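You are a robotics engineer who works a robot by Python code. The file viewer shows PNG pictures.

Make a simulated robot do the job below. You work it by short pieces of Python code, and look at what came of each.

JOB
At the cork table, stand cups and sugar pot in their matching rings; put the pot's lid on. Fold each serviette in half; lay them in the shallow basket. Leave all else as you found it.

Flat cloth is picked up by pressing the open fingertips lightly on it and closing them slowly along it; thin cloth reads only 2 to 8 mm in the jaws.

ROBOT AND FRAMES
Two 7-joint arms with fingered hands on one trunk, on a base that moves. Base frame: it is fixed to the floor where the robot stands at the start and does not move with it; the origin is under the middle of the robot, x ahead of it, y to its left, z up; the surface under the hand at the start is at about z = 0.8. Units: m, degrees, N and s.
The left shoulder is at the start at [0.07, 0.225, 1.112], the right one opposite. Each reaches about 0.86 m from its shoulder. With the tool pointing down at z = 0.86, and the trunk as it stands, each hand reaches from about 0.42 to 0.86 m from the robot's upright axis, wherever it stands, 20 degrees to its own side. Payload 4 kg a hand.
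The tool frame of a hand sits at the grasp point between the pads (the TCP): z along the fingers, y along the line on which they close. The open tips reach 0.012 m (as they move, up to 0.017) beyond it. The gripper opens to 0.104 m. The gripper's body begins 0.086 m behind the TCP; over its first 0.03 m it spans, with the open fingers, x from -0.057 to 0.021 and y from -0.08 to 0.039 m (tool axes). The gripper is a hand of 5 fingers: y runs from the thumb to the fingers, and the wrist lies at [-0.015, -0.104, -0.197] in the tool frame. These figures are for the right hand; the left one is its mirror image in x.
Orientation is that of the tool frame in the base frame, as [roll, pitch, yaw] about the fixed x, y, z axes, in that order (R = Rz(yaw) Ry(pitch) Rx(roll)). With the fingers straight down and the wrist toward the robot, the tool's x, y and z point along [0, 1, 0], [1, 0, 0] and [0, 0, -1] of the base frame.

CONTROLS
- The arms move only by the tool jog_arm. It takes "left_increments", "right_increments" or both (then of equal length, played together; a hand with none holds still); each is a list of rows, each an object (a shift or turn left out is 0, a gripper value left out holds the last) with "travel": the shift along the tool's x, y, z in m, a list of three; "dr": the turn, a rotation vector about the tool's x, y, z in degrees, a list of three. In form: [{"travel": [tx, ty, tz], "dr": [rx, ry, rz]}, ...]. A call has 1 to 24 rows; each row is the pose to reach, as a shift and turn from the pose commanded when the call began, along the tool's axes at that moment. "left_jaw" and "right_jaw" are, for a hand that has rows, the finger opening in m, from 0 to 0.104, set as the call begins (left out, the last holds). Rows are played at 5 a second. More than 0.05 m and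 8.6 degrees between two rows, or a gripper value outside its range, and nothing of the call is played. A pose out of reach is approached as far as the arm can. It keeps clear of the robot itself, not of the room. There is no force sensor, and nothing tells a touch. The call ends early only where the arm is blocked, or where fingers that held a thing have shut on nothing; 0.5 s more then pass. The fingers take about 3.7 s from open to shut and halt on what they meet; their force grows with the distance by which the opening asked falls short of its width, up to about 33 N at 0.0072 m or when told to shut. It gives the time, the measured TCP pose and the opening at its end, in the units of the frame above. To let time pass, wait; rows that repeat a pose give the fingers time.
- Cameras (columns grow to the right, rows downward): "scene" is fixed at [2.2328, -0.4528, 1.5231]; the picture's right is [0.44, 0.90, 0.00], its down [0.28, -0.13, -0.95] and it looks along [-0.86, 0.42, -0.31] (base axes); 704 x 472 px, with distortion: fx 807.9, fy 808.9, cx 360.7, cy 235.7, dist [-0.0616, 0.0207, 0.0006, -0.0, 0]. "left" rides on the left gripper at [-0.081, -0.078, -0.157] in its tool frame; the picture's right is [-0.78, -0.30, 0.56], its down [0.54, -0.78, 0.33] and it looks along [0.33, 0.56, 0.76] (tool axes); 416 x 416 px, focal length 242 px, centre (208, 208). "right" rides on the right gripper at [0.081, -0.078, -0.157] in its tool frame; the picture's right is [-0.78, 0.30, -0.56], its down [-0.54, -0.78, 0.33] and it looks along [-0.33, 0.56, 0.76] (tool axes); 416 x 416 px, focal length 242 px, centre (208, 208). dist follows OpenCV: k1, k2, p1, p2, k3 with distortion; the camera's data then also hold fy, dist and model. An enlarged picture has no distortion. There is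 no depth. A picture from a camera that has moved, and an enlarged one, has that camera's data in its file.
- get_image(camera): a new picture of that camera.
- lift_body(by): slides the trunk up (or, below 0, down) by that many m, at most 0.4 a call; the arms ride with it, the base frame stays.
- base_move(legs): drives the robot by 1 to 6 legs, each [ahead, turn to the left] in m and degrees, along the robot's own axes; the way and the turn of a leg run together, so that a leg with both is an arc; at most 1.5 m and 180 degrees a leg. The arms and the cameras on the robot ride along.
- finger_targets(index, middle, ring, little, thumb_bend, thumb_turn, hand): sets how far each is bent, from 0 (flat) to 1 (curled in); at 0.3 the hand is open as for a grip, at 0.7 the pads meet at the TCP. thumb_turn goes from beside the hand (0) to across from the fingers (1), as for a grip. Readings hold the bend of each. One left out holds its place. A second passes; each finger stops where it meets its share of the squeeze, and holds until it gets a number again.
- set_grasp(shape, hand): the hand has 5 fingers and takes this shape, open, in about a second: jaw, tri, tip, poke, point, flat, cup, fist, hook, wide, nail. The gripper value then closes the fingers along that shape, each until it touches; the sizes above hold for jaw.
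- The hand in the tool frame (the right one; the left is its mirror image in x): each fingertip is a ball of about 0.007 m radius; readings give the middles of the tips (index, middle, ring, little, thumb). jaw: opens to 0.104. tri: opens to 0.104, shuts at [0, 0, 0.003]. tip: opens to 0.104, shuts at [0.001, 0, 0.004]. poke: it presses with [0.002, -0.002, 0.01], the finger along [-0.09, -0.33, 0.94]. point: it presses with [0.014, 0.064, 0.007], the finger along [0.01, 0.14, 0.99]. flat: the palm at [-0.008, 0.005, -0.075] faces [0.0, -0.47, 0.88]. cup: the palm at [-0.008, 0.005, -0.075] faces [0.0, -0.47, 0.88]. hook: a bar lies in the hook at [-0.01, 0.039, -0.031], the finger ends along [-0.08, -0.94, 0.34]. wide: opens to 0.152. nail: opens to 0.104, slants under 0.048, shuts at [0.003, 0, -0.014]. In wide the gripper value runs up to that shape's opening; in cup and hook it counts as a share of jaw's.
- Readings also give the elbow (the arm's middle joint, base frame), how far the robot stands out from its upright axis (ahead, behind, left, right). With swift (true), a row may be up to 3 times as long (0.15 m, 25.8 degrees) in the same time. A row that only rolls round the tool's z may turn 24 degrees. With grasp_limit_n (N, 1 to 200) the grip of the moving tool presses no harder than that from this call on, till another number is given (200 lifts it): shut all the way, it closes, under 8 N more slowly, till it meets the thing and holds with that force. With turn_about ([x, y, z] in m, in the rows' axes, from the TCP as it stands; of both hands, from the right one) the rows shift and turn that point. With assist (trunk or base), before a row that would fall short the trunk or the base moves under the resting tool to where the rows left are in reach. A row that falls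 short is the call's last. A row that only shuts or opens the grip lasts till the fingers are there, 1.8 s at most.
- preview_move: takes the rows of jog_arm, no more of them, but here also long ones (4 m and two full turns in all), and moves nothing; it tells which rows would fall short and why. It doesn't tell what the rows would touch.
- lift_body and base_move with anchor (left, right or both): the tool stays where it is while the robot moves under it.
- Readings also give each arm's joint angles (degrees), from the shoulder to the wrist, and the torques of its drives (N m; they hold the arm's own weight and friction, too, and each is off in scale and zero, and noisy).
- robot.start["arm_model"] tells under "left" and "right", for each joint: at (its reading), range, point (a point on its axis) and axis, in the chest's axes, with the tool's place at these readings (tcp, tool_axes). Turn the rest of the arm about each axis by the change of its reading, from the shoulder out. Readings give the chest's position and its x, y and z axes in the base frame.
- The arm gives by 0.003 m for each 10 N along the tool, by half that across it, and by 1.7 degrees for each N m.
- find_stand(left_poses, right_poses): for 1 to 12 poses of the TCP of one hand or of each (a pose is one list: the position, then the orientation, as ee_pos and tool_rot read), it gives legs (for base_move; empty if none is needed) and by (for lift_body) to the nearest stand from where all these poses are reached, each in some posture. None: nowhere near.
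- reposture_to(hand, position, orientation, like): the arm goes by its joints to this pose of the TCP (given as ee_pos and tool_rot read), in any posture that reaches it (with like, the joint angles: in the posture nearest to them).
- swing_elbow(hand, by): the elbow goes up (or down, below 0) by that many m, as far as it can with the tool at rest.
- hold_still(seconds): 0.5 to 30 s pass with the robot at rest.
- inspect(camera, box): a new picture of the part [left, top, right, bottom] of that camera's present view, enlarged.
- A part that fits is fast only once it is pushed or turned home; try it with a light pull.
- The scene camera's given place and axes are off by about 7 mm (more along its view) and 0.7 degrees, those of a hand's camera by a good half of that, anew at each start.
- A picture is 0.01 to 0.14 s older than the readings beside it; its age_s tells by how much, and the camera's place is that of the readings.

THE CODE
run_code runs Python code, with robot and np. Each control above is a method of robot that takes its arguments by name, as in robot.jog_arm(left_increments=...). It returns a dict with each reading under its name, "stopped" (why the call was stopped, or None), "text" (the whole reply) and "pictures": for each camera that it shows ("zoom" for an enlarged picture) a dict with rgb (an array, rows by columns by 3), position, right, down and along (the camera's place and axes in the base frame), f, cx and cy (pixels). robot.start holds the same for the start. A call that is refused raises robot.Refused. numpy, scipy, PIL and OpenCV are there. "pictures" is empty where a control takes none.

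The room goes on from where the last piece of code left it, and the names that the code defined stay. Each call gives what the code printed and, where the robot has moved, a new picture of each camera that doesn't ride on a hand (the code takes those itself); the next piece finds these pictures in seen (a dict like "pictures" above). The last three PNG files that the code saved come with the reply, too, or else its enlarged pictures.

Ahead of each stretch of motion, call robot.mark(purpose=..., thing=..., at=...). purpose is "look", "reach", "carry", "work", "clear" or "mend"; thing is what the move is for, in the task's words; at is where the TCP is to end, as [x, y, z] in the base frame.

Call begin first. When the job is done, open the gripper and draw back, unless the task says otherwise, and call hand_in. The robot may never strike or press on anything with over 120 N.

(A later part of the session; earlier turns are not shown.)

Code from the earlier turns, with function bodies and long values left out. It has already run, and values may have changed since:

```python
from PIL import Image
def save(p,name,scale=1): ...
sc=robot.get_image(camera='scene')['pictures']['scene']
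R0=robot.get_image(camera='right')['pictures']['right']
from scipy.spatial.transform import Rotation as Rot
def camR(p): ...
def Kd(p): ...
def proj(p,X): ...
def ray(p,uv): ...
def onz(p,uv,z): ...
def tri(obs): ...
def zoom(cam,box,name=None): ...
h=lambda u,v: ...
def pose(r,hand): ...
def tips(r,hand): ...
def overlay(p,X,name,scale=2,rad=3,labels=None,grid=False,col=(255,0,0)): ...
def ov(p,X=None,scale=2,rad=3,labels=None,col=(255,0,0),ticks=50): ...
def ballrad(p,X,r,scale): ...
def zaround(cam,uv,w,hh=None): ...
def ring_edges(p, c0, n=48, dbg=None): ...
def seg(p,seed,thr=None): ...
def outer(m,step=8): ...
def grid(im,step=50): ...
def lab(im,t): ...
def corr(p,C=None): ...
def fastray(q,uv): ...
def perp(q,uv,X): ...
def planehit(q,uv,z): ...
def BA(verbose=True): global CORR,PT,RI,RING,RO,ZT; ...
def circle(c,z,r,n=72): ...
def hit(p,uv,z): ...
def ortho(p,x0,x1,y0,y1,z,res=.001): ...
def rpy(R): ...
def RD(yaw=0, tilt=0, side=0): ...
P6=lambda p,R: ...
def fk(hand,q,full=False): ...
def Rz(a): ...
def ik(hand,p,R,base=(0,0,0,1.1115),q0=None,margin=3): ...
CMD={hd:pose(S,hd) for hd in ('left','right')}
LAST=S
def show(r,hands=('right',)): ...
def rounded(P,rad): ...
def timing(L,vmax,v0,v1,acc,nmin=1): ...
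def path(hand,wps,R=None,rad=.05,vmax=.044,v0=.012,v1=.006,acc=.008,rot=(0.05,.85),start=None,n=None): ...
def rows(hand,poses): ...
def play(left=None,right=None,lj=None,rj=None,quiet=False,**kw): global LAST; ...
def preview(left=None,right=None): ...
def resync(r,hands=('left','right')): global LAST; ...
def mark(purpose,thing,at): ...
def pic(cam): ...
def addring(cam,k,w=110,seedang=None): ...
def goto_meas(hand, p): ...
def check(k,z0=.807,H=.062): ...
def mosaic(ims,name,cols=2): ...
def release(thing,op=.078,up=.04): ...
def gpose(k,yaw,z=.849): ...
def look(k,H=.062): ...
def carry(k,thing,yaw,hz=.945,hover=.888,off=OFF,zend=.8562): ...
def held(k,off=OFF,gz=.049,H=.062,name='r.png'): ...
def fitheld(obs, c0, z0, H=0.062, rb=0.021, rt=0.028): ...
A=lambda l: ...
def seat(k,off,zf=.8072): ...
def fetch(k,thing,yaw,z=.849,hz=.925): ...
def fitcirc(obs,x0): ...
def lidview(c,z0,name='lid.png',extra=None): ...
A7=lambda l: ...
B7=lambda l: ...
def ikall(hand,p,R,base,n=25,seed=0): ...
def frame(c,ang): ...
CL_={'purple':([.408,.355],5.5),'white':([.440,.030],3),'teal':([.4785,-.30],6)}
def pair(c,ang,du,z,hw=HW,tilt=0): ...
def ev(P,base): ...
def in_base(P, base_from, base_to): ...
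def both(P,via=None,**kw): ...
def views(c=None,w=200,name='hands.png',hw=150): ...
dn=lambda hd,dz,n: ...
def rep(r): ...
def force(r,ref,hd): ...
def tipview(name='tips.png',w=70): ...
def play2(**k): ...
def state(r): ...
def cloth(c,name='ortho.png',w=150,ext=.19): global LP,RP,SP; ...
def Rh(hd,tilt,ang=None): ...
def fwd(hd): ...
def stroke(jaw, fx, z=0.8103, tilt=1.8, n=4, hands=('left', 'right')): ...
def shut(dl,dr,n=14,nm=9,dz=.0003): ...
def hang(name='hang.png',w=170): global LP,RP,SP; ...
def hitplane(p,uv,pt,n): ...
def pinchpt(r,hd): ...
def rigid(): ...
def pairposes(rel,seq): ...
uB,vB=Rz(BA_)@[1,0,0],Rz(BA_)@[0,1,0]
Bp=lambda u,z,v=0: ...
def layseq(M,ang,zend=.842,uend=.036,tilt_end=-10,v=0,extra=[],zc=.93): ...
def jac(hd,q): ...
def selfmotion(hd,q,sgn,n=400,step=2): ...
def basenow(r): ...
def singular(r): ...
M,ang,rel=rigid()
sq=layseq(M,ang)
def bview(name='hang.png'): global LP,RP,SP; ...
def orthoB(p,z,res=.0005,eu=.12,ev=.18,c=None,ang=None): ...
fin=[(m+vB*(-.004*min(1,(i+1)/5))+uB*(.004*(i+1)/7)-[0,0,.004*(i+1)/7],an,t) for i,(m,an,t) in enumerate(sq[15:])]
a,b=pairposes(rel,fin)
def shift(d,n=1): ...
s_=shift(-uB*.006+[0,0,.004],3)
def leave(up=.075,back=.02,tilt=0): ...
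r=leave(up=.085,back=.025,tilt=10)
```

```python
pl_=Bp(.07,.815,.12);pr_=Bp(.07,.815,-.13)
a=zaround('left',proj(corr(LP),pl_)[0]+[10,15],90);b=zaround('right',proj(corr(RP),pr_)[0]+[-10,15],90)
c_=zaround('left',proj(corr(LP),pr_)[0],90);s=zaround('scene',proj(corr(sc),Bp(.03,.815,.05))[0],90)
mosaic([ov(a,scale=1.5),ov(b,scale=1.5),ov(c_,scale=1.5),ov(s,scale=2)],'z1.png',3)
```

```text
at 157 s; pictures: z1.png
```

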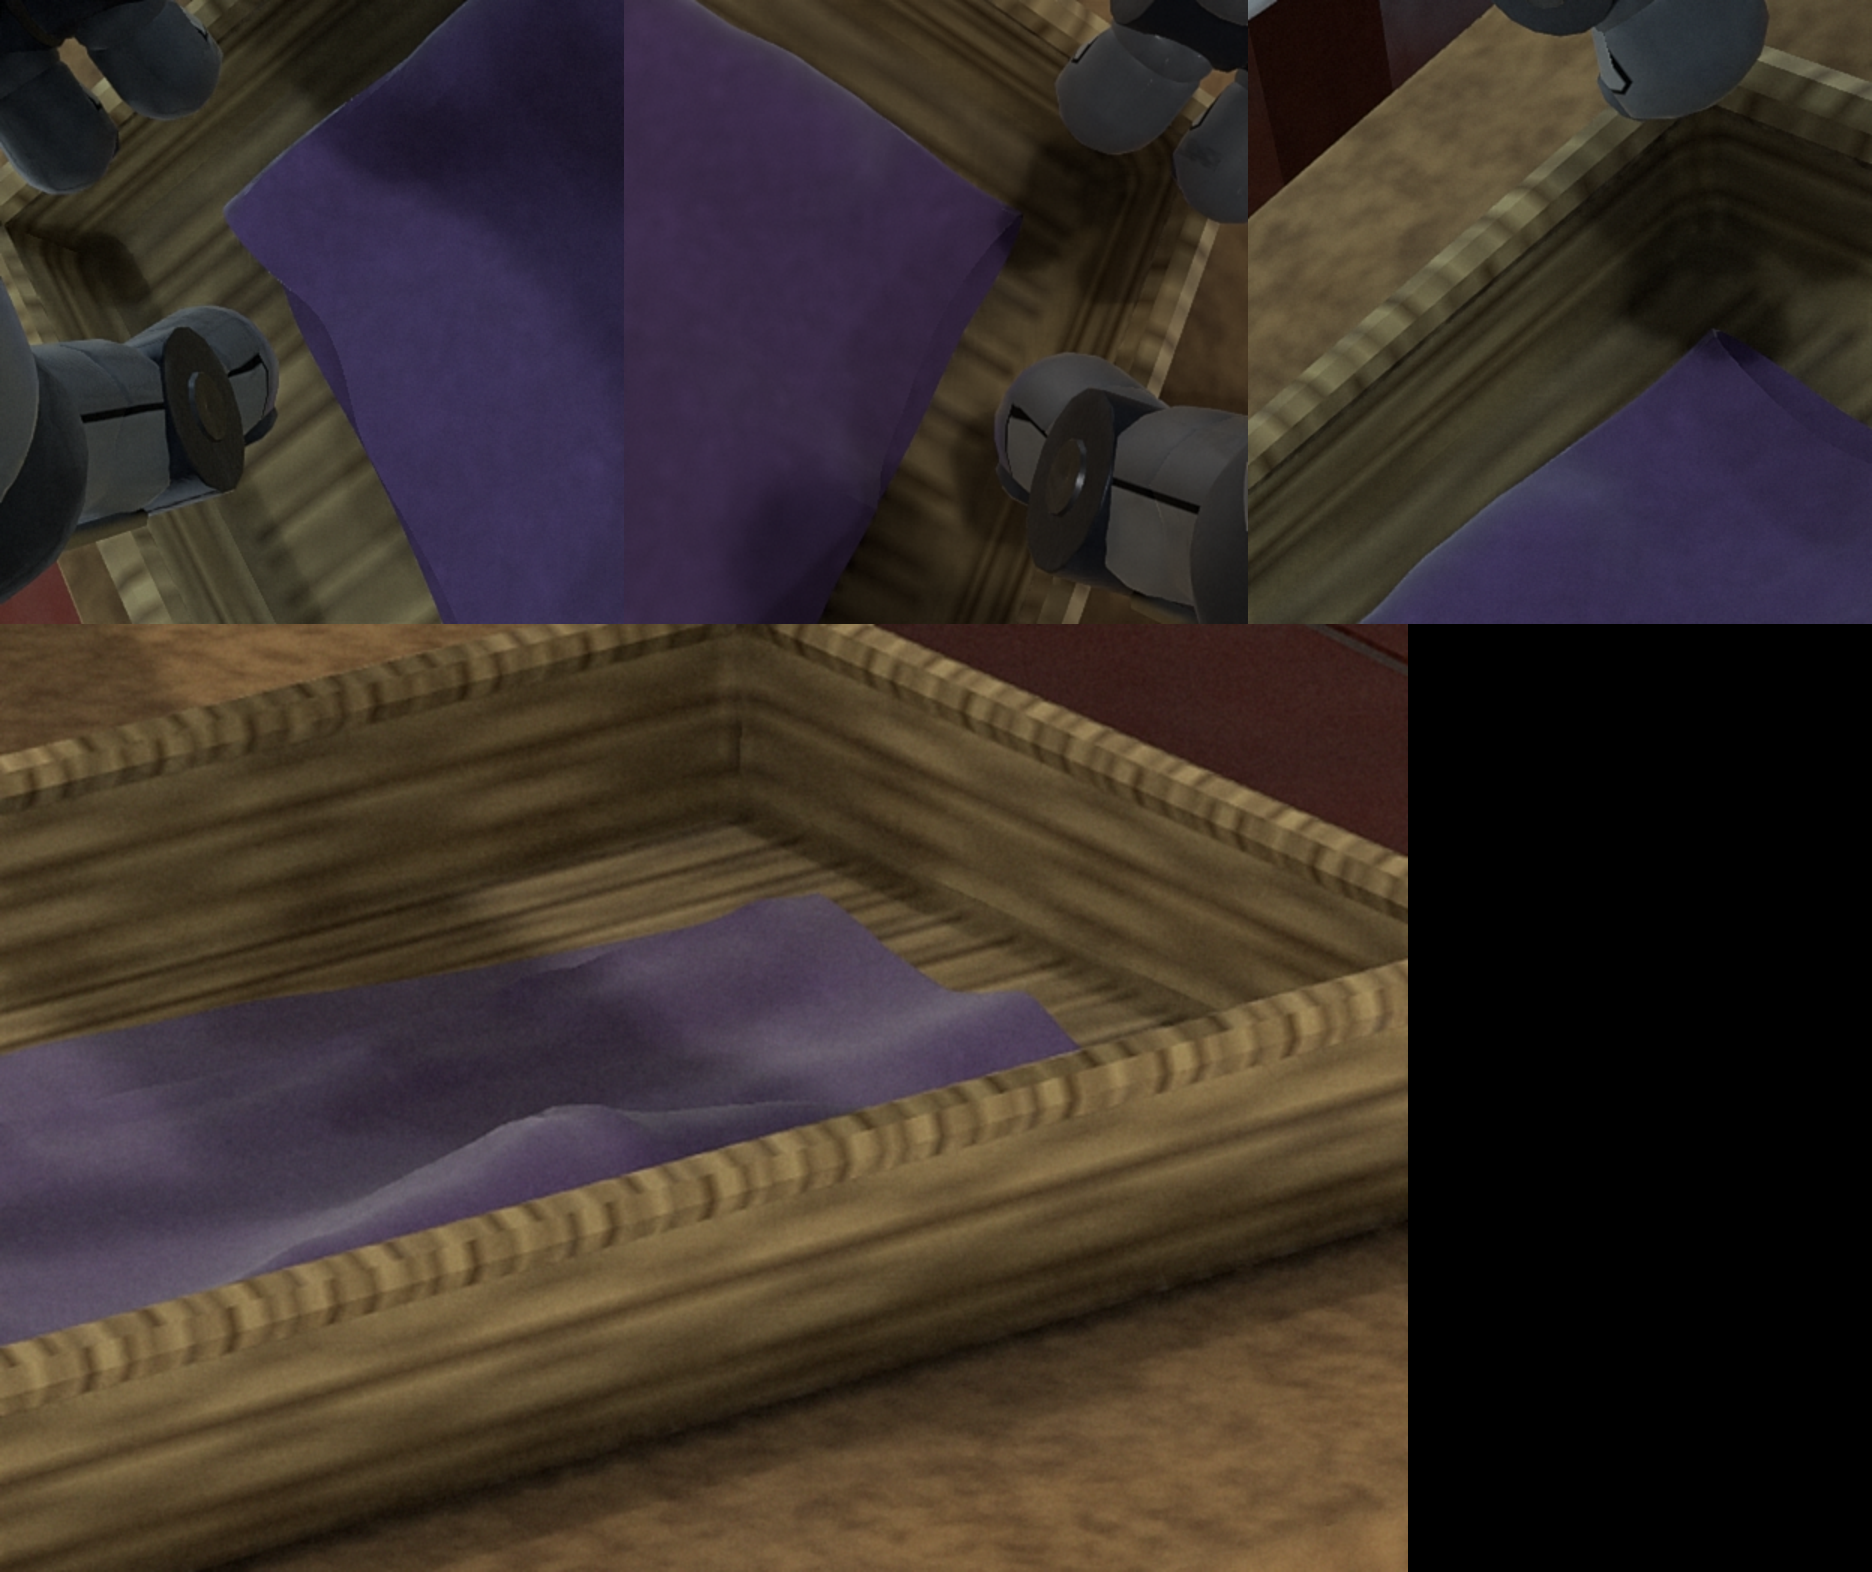

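```python
CL_['white']=([.440,.030],3)
Pw=pair(*CL_['white'],.014,.895,tilt=1.0)
B=basenow(LAST);B2=B+np.r_[-.15*Rz(B[2])[:2,0],0,0]
for z in (.81,.95): print(ev(pair(*CL_['white'],.014,z,tilt=1),B2))
mark('reach','white serviette',pair(*CL_['white'],.014,.811)['right'][0])
r=robot.base_move(legs=[[-.15,0]]);resync(r);show(r,('left','right'))
via={hd:((CMD[hd][0]+Pw[hd][0])/2+[-.01,0,.02],None) for hd in CMD}
a,b=both(Pw,via=[via],rad=.1,vmax=.035,v0=.01,v1=.005,acc=.005)
t=preview(a,b);print(len(a),t[:300])
if t.startswith('every'):
    r=play2(left=a,right=b,lj=.095,rj=.095)
    LP=pic('left');RP=pic('right');SP=zaround('scene',proj(corr(sc),[.44,.03,.81])[0],180)
    mosaic([orthoB(p,.804,.0006,.17,.17,*CL_['white']) for p in (LP,RP,SP,R0)],'ortho.png',2)
```

```text
| [ 67  29 -84 114  37 -72  60] e0 elz 1.00 | [  79   55 -105  138 -149   87  -77] e0 elz 1.07
 | [ 95  30 -89 117  62 -72  64] e0 elz 1.14 | [ 129   51 -123  141 -114   77  -76] e4 elz 1.24
left t 158.8 pos [0.5577 0.4294 0.9279] err mm [0. 0. 0.] rot err [0. 0. 0.] gap 0.023 q [ 67.  33. -43.  72.  59. -75.  -1.] elbow [0.1599, 0.437, 1.012]
right t 158.8 pos [0.5881 0.2336 0.9274] err mm [0. 0. 0.] rot err [0. 0. 0.] gap 0.0227 q [  96.    3.  -98.   70. -119.   80.  -96.] elbow [0.459, -0.108, 1.146]
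stopped None chest [0.0059, -0.0564, 1.1115] base [0.0026, -0.0554, 23.0]
14 every row is in reach
left fingertips at the last pose, as now bent (base frame): [[0.466, 0.119, 0.893], [0.466, 0.137, 0.892], [0.442, 0.155, 0.951], [0.441, 0.167, 0.958], [0.429, 0.132, 0.893]]
right fingertips at the last pose, as now bent (base frame): [[0.474, -0.057, 0.892], [0.478, -0.075, 
left t 161.9 pos [0.4476 0.1293 0.8954] err mm [-1.1 -1.3  0.4] rot err [ 0.17 -0.32  0.2 ] gap 0.0965 q [ 56.  22. -57. 119.  38. -94.  45.] elbow [0.183, 0.378, 0.945]
right t 161.9 pos [ 0.4574 -0.0699  0.8954] err mm [-1.8 -0.8  0.4] rot err [-0.04 -0.31  0.  ] gap 0.0963 q [  98.   56. -104.  144. -131.   90.  -77.] elbow [0.444, -0.398, 1.136]
stopped None chest [0.0043, -0.0575, 1.1114] base [0.0025, -0.0554, 23.0]
at 162 s; pictures: scene, ortho.png
```

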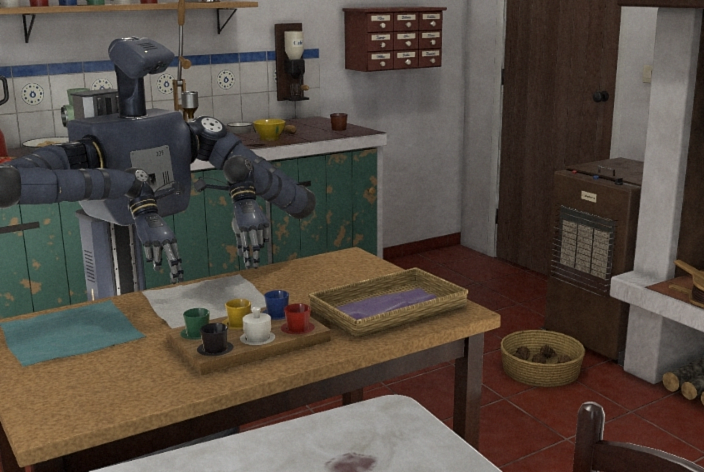

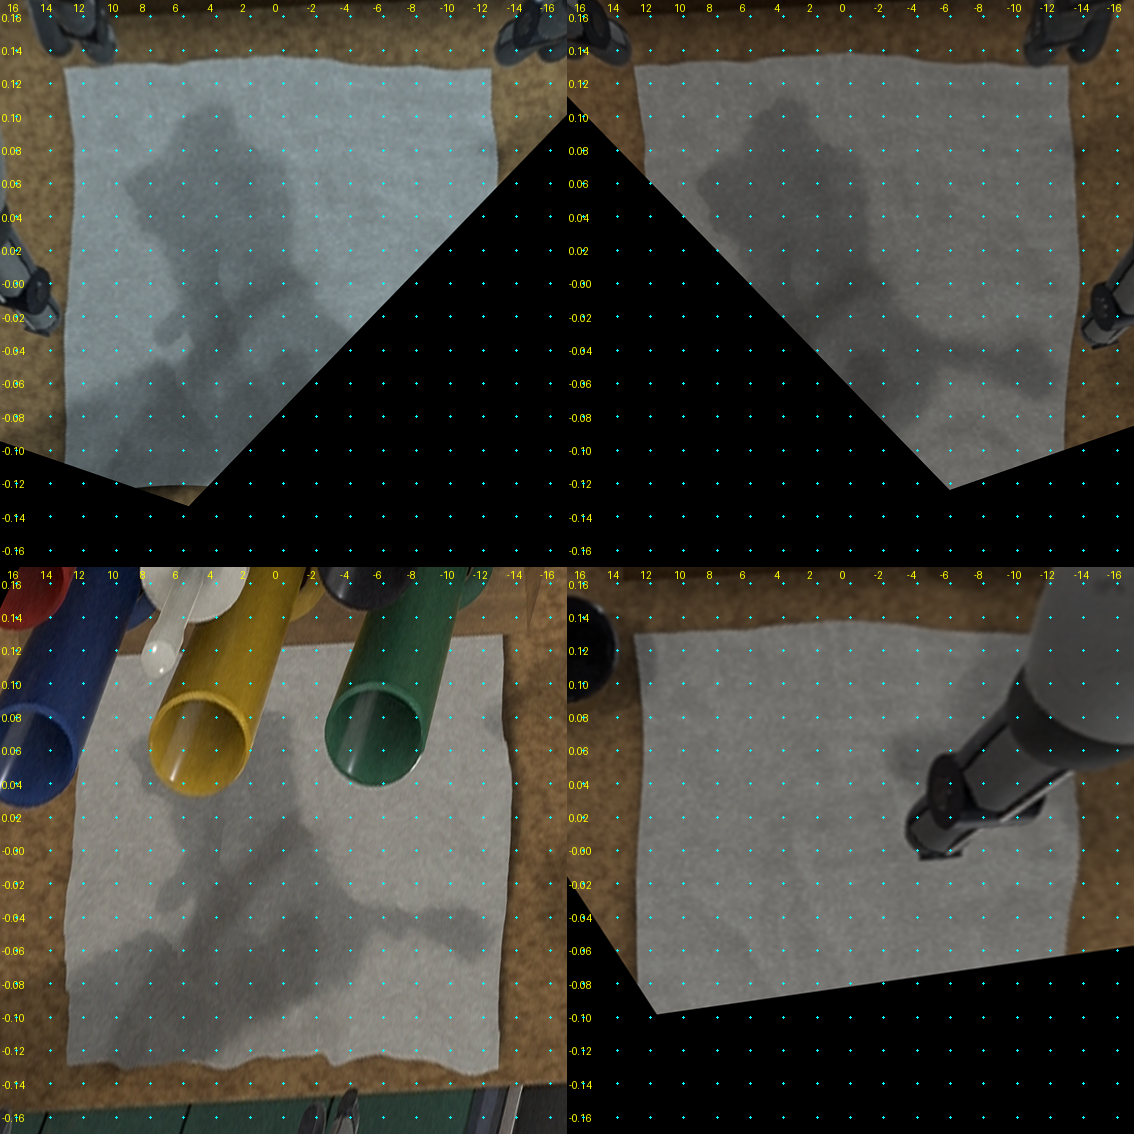

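```python
FREE=LAST
cw=np.array(CL_['white'][0])+(Rz(3)@[0,-.003,0])[:2]
Pp=pair(cw,3,.020,.8078,tilt=1.0);Pv=pair(cw,3,.020,.84,tilt=1.0)
a,b=both(Pp,via=[Pv],rad=.02,v0=.008,v1=.002,acc=.003,vmax=.02)
t=preview(a,b);print(len(a),t[:100])
r=play2(left=a,right=b);state(r)
def clothB(c,ang,name='ortho.png'):
    global LP,RP,SP
    LP=pic('left');RP=pic('right');SP=zaround('scene',proj(corr(sc),np.r_[c[:2],.81])[0],180)
    mosaic([orthoB(p,.804,.0006,.17,.17,c,ang) for p in (LP,RP,SP)]+[ov(SP,scale=1.7),ov(LP,scale=.8),ov(RP,scale=.8)],name,3)
    u_,v_=Rz(ang)@[1,0,0],Rz(ang)@[0,1,0]
    for hd in CMD: T=tips(LAST,hd)[[0,1,4]]-np.r_[c[:2],0];print(hd,'u',T@u_,'v',T@v_)
clothB(*CL_['white'])
```

```text
9 every row is in reach
left fingertips at the last pose, as now bent (base frame): [[0.507, 0.114, 0.
left t 164.2 pos [0.4544 0.1273 0.8108] err mm [-0.5 -0.6  3. ] rot err [ 0.19 -0.12  0.2 ] gap 0.0963 q [ 48.  23. -63. 114.  29. -83.  44.] elbow [0.153, 0.373, 0.91]
right t 164.2 pos [ 0.4649 -0.0717  0.8114] err mm [-0.5  0.1  3.6] rot err [-0.   0.  -0.1] gap 0.0963 q [  87.   54. -113.  138. -148.   84.  -73.] elbow [0.448, -0.392, 1.095]
stopped None chest [0.0036, -0.0575, 1.1127] base [0.0025, -0.0554, 23.0]
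left tips tool [[-0.0097, 0.0538, 0.0041], [0.0093, 0.0552, 0.004], [-0.0001, -0.0561, 0.0037]] z [0.8077 0.8079 0.806 ] (array([ 2. , -1.2,  2.9]), array([4.6]))
right tips tool [[0.0095, 0.0546, 0.0043], [-0.0095, 0.0539, 0.0042], [-0.0011, -0.0541, 0.0029]] z [0.8081 0.8081 0.8076] (array([5.4, 0.7, 1. ]), array([7.]))
left u [ 0.0715  0.0755 -0.036 ] v [0.0795 0.0981 0.1039]
right u [ 0.0724  0.0743 -0.0338] v [-0.0859 -0.1049 -0.1114]
at 164 s; pictures: scene, ortho.png
```

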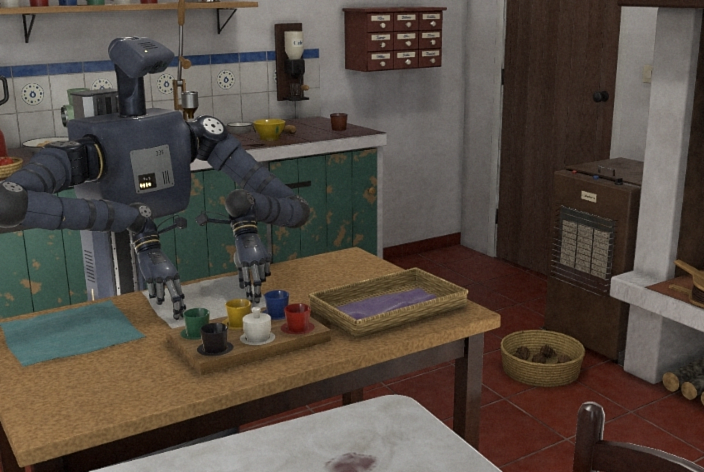

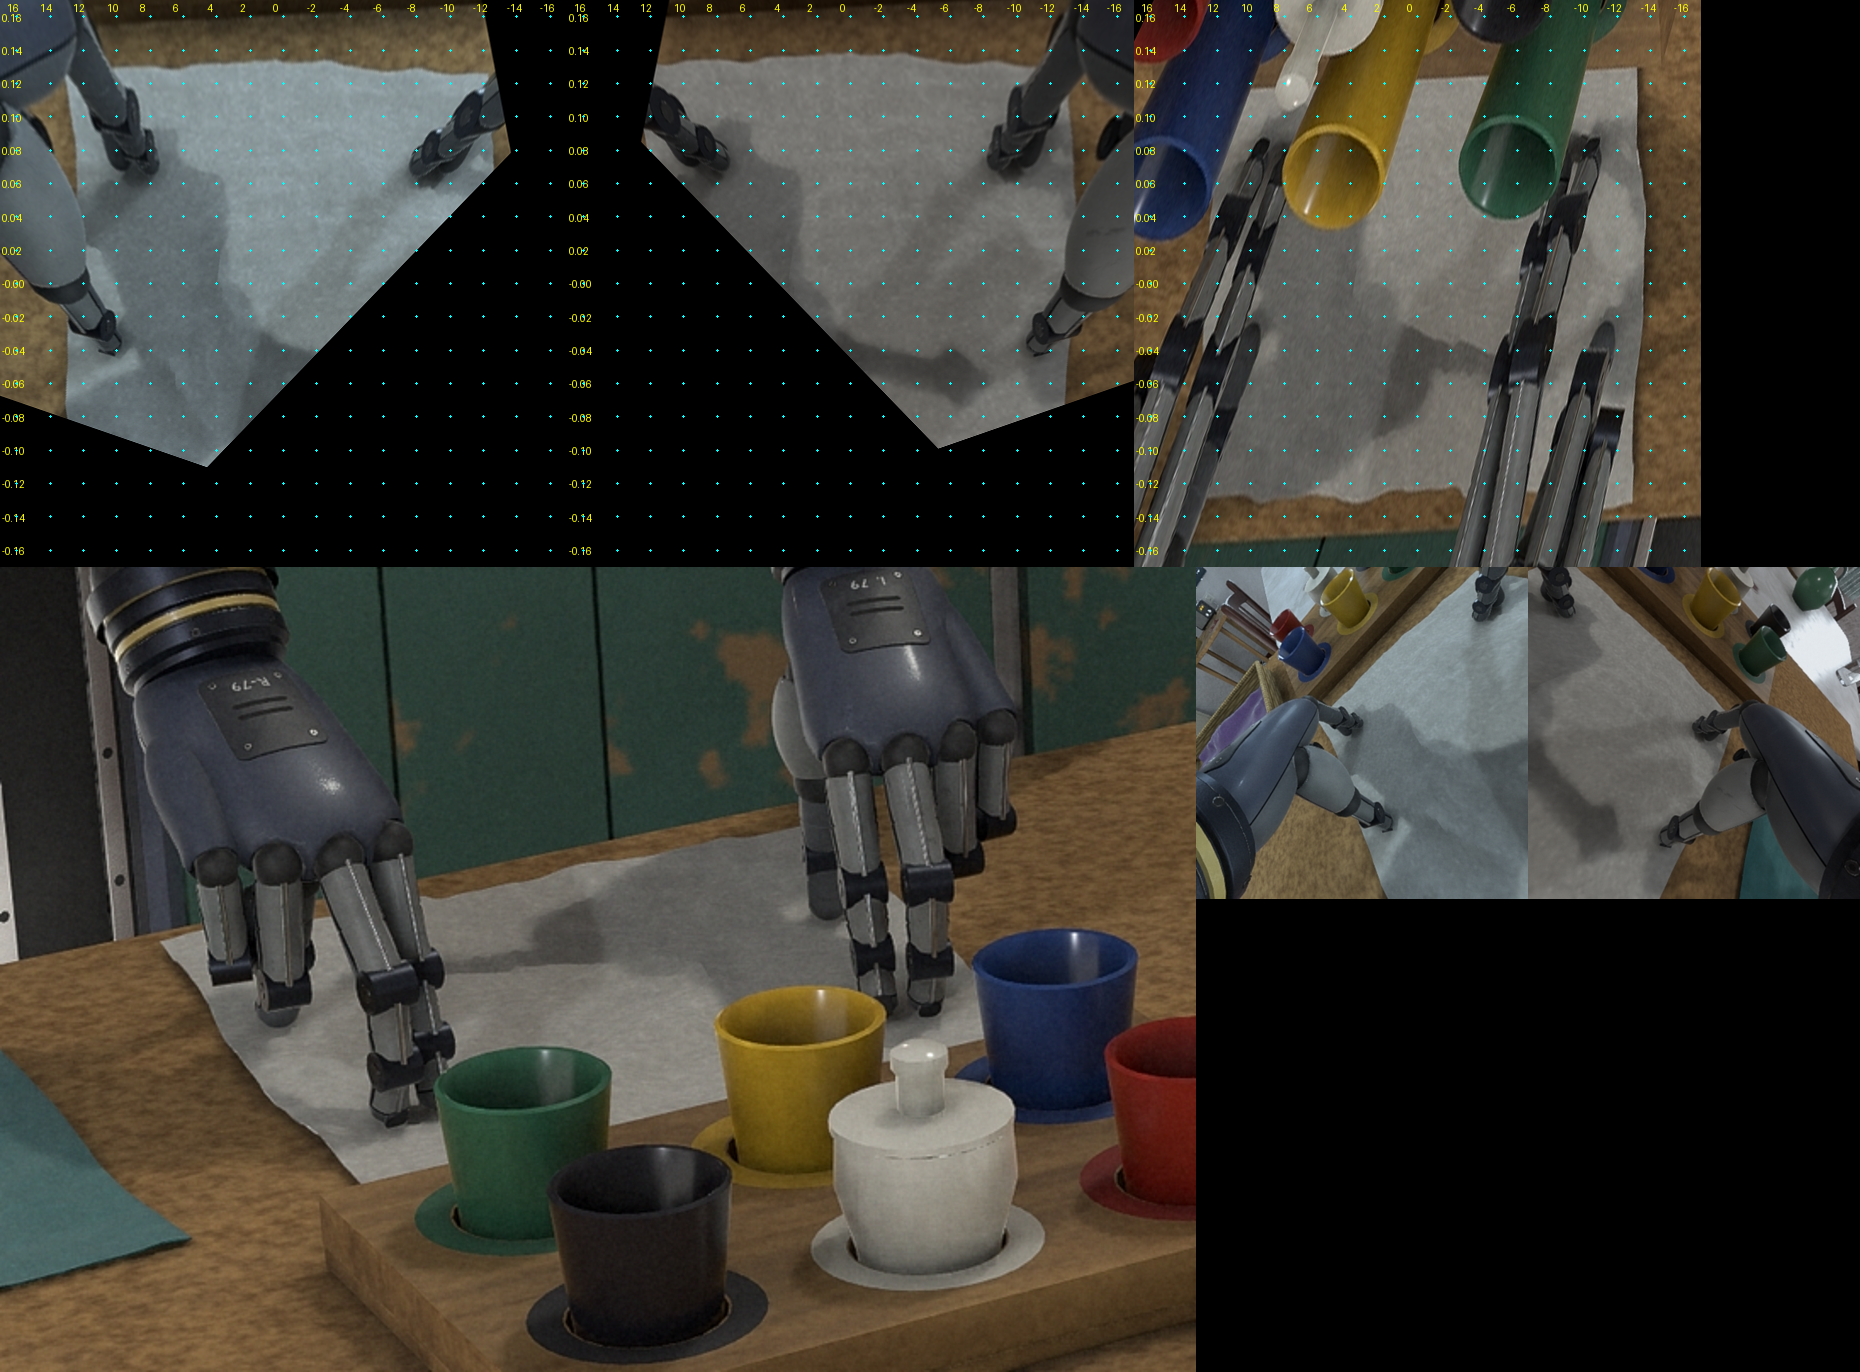

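```python
mark('work','white serviette',CMD['right'][0])
r=shut(.010,.010,n=19,nm=10,dz=.0008)
clothB(*CL_['white'])
```

```text
left t 168.5 pos [0.4637 0.127  0.8094] err mm [-1.2 -0.   0.8] rot err [ 0.18 -0.22  0.1 ] gap 0.0065 q [ 48.  22. -63. 112.  29. -82.  43.] elbow [0.158, 0.369, 0.91]
right t 168.5 pos [ 0.4753 -0.0698  0.8111] err mm [0.1 0.1 2.5] rot err [ 0.08 -0.39 -0.1 ] gap 0.0067 q [  88.   54. -113.  137. -148.   82.  -74.] elbow [0.448, -0.393, 1.096]
stopped None chest [0.0041, -0.057, 1.1124] base [0.0026, -0.0554, 23.0]
left tips tool [[-0.0076, -0.0046, 0.001], [0.01, -0.0061, -0.0039], [0.0004, -0.0102, -0.0009]] z [0.8083 0.8132 0.8101] (array([ 1.8, -0.4, -2.2]), array([-1.1]))
right tips tool [[0.0071, -0.0029, 0.0012], [-0.0087, -0.0031, -0.002], [0.0001, -0.012, 0.0009]] z [0.8098 0.813  0.8099] (array([ 6.9,  0. , -1.3]), array([6.1]))
[[0.4585, 0.1198], [0.4584, 0.1375], [0.4536, 0.1283]]
[[0.4711, -0.0634], [0.4739, -0.0789], [0.4635, -0.072]]
left u [0.0232 0.024  0.0187] v [0.0887 0.1064 0.0974]
right u [0.0262 0.0281 0.0182] v [-0.0949 -0.1106 -0.1031]
at 169 s; pictures: scene, ortho.png
```

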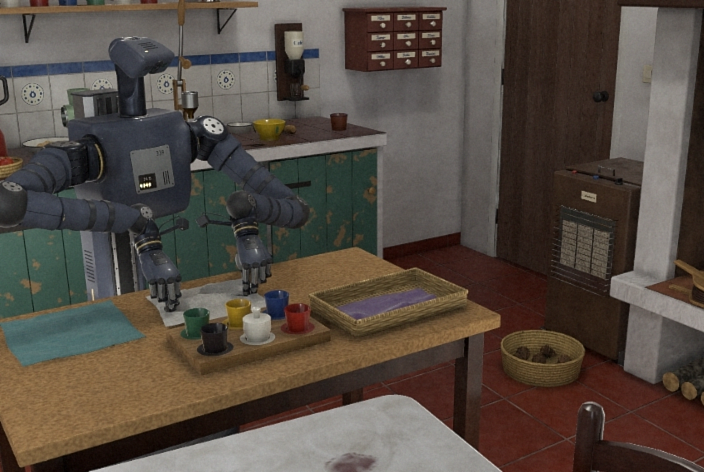

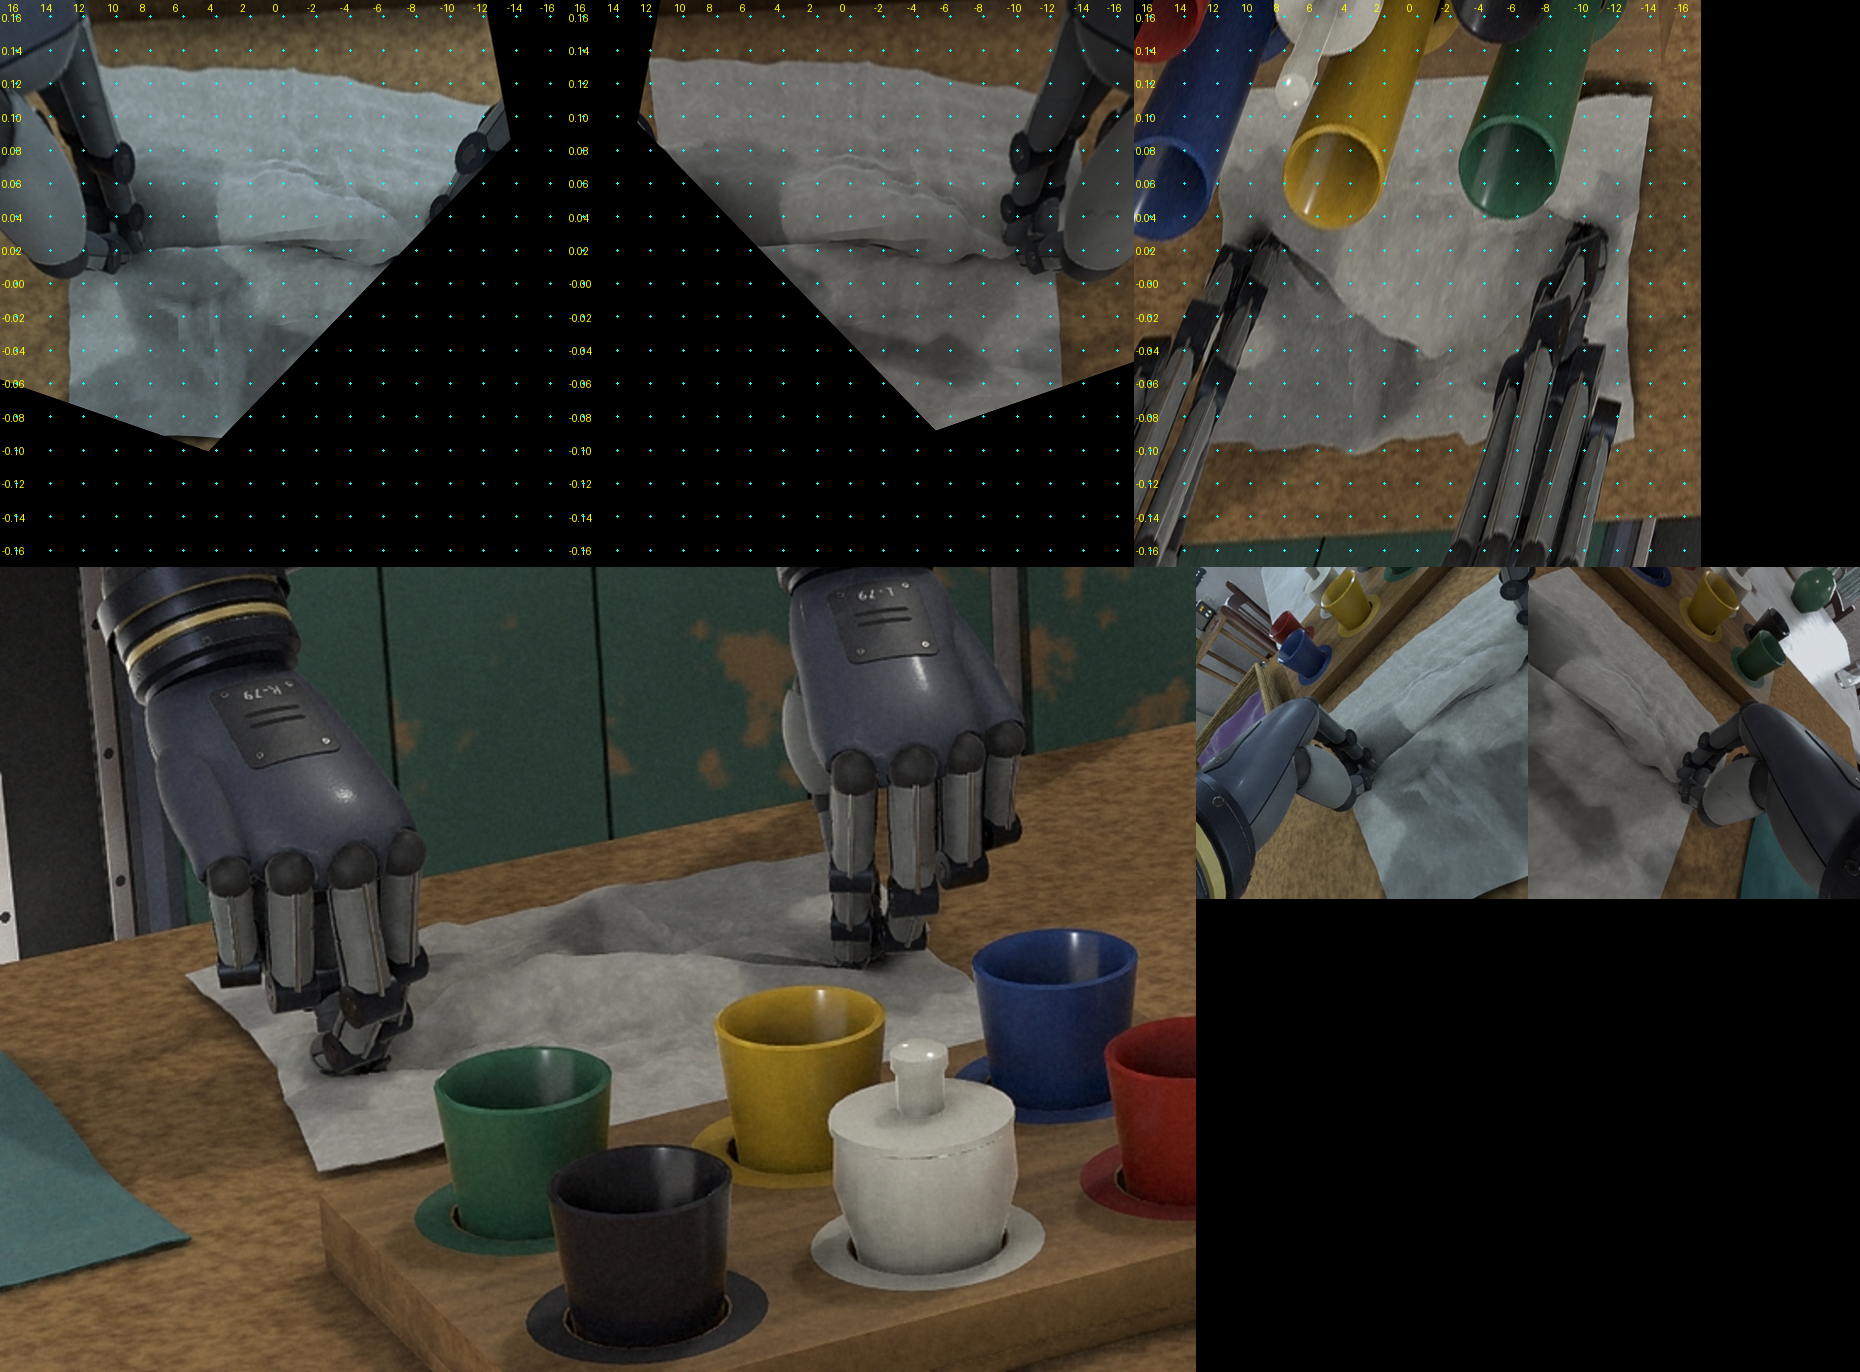

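```python
tipview(w=60)
a=zoom('left',[170,60,416,306]);a['cam']='left';b=zoom('right',[0,60,246,306]);b['cam']='right'
def enh(im):
    x=np.asarray(im).astype(float);lo,hi=np.percentile(x,2),np.percentile(x,99.5);return Image.fromarray(np.clip((x-lo)/(hi-lo)*255,0,255).astype(np.uint8))
mosaic([enh(ov(a,scale=2.2)),enh(ov(b,scale=2.2))],'z1.png')
```

```text
at 169 s; pictures: tips.png, z1.png
```

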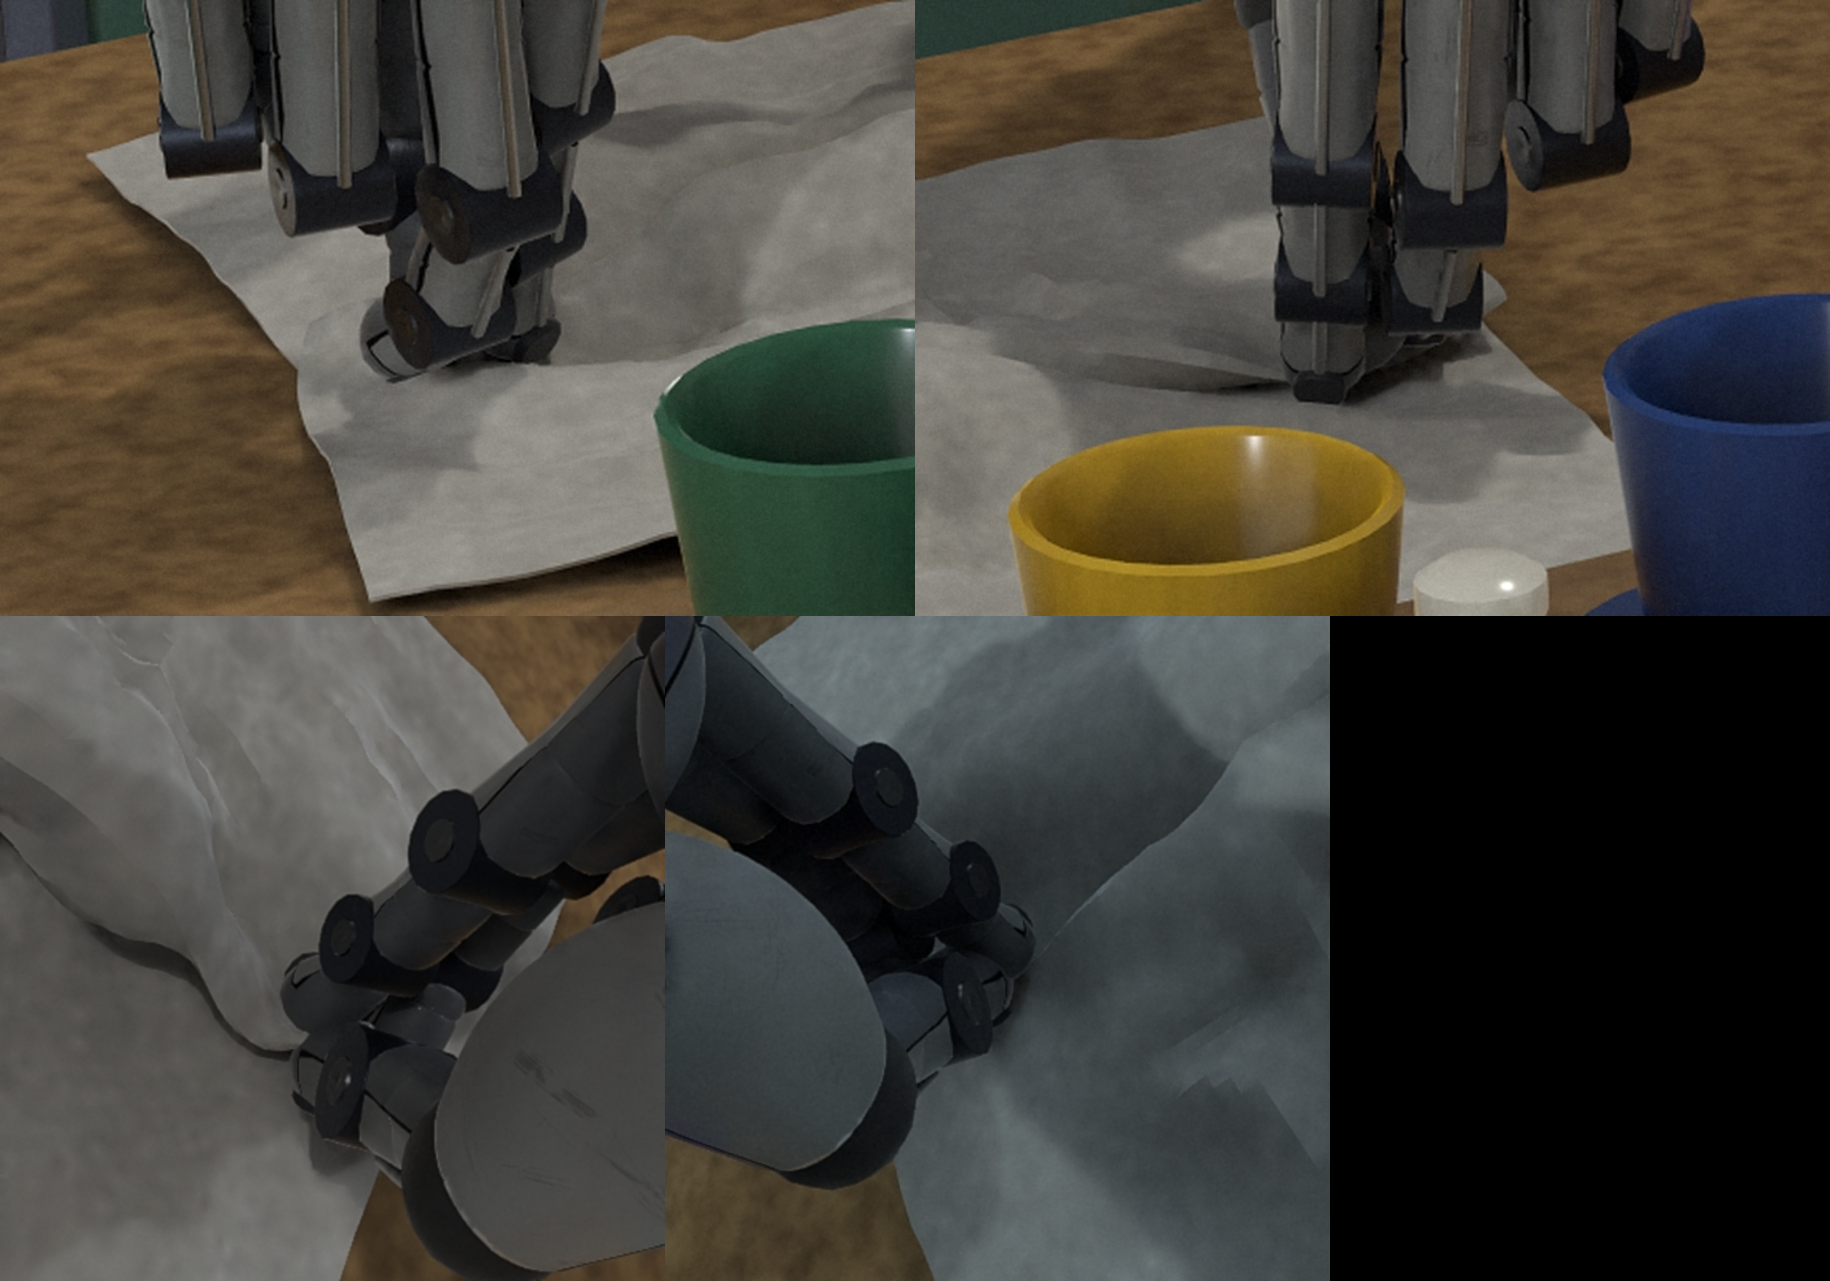

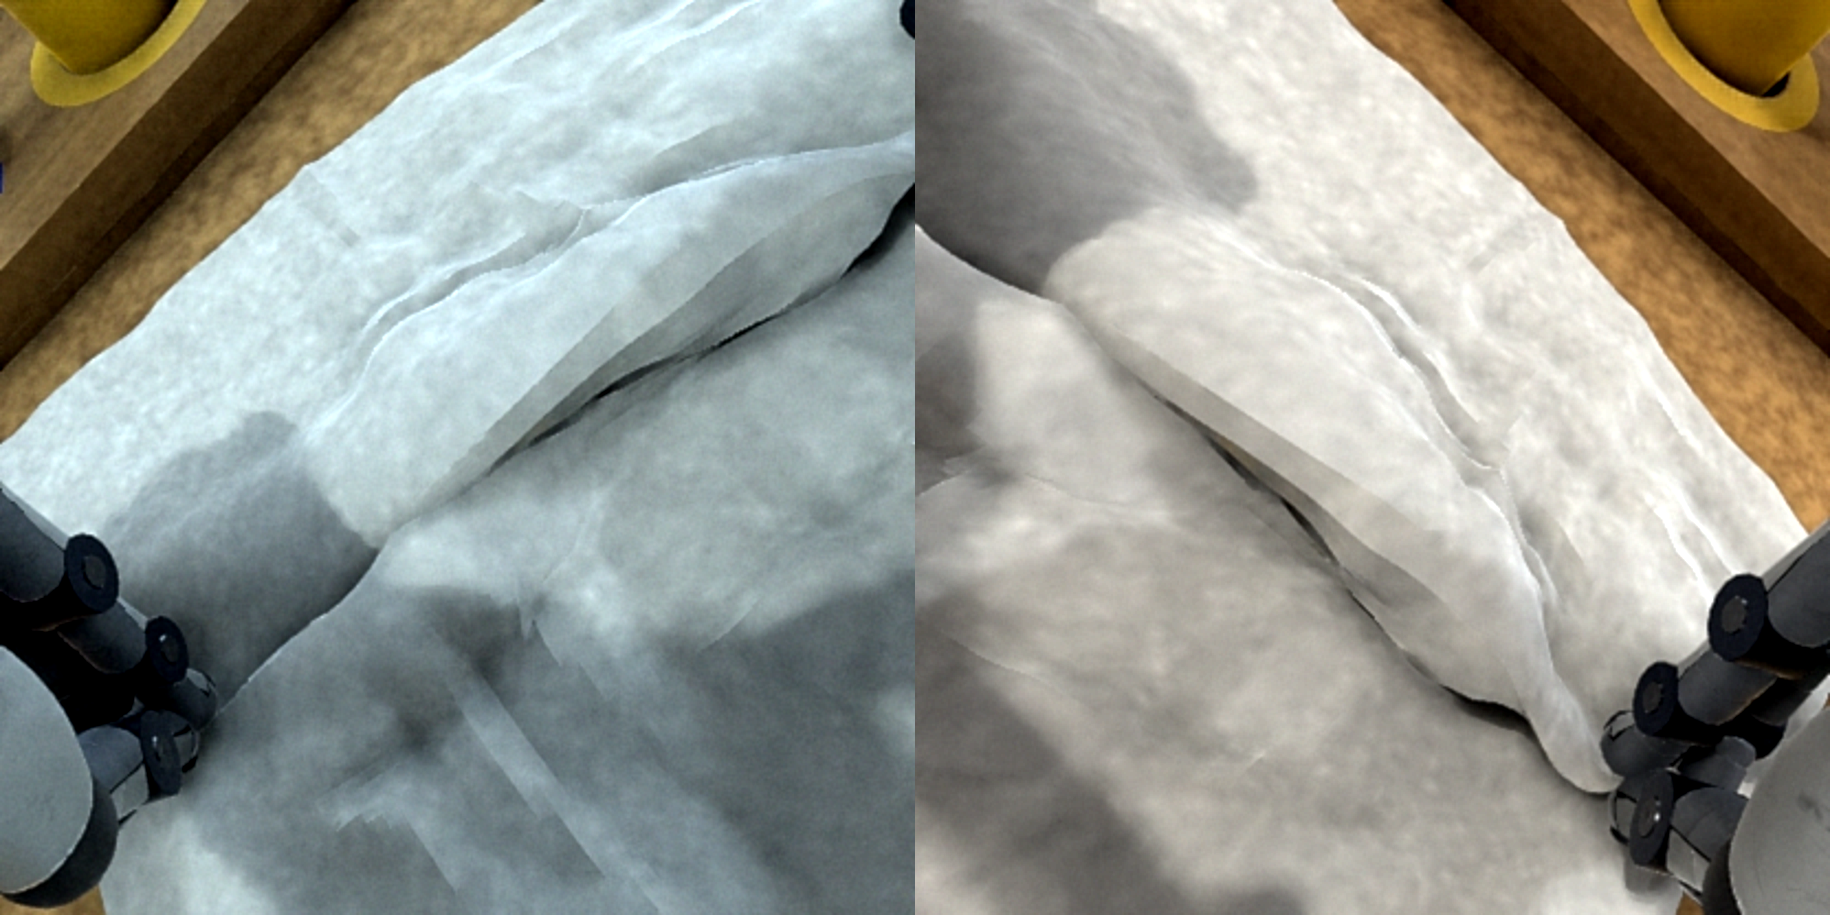

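```python
Pu={hd:(np.r_[pose(LAST,hd)[0][:2],.838],CMD[hd][1]) for hd in CMD}
a,b=both(Pu,v0=.003,v1=.004,acc=.001,vmax=.007)
r=play2(left=a,right=b);state(r)
clothB(*CL_['white']);tipview(w=70)
```

```text
left t 170.9 pos [0.463  0.1265 0.839 ] err mm [-0.7 -0.5  1. ] rot err [ 0.18 -0.22  0.1 ] gap 0.0027 q [ 50.  21. -61. 114.  31. -86.  43.] elbow [0.168, 0.37, 0.921]
right t 170.9 pos [ 0.4745 -0.0704  0.8383] err mm [-0.8 -0.6  0.3] rot err [-0.06 -0.22  0.  ] gap 0.0 q [  91.   55. -110.  139. -143.   84.  -76.] elbow [0.446, -0.397, 1.108]
stopped None chest [0.0043, -0.0573, 1.1124] base [0.0025, -0.0554, 23.0]
left tips tool [[-0.0089, 0.0016, 0.0038], [0.0099, -0.0082, -0.0027], [-0.0007, -0.0055, -0.0012]] z [0.8352 0.8416 0.8401] (array([ 1. ,  0. , -1.2]), array([-0.7]))
right tips tool [[0.0072, -0.0045, 0.0008], [-0.01, -0.006, 0.0005], [0.0, -0.0141, 0.0017]] z [0.8374 0.8377 0.8363] (array([ 3.5, -0.3, -4.3]), array([-0.5]))
left u [0.0285 0.0212 0.0225] v [0.0861 0.1061 0.0952]
right u [0.0238 0.0247 0.0153] v [-0.0956 -0.1128 -0.104 ]
at 171 s; pictures: scene, ortho.png, tips.png
```

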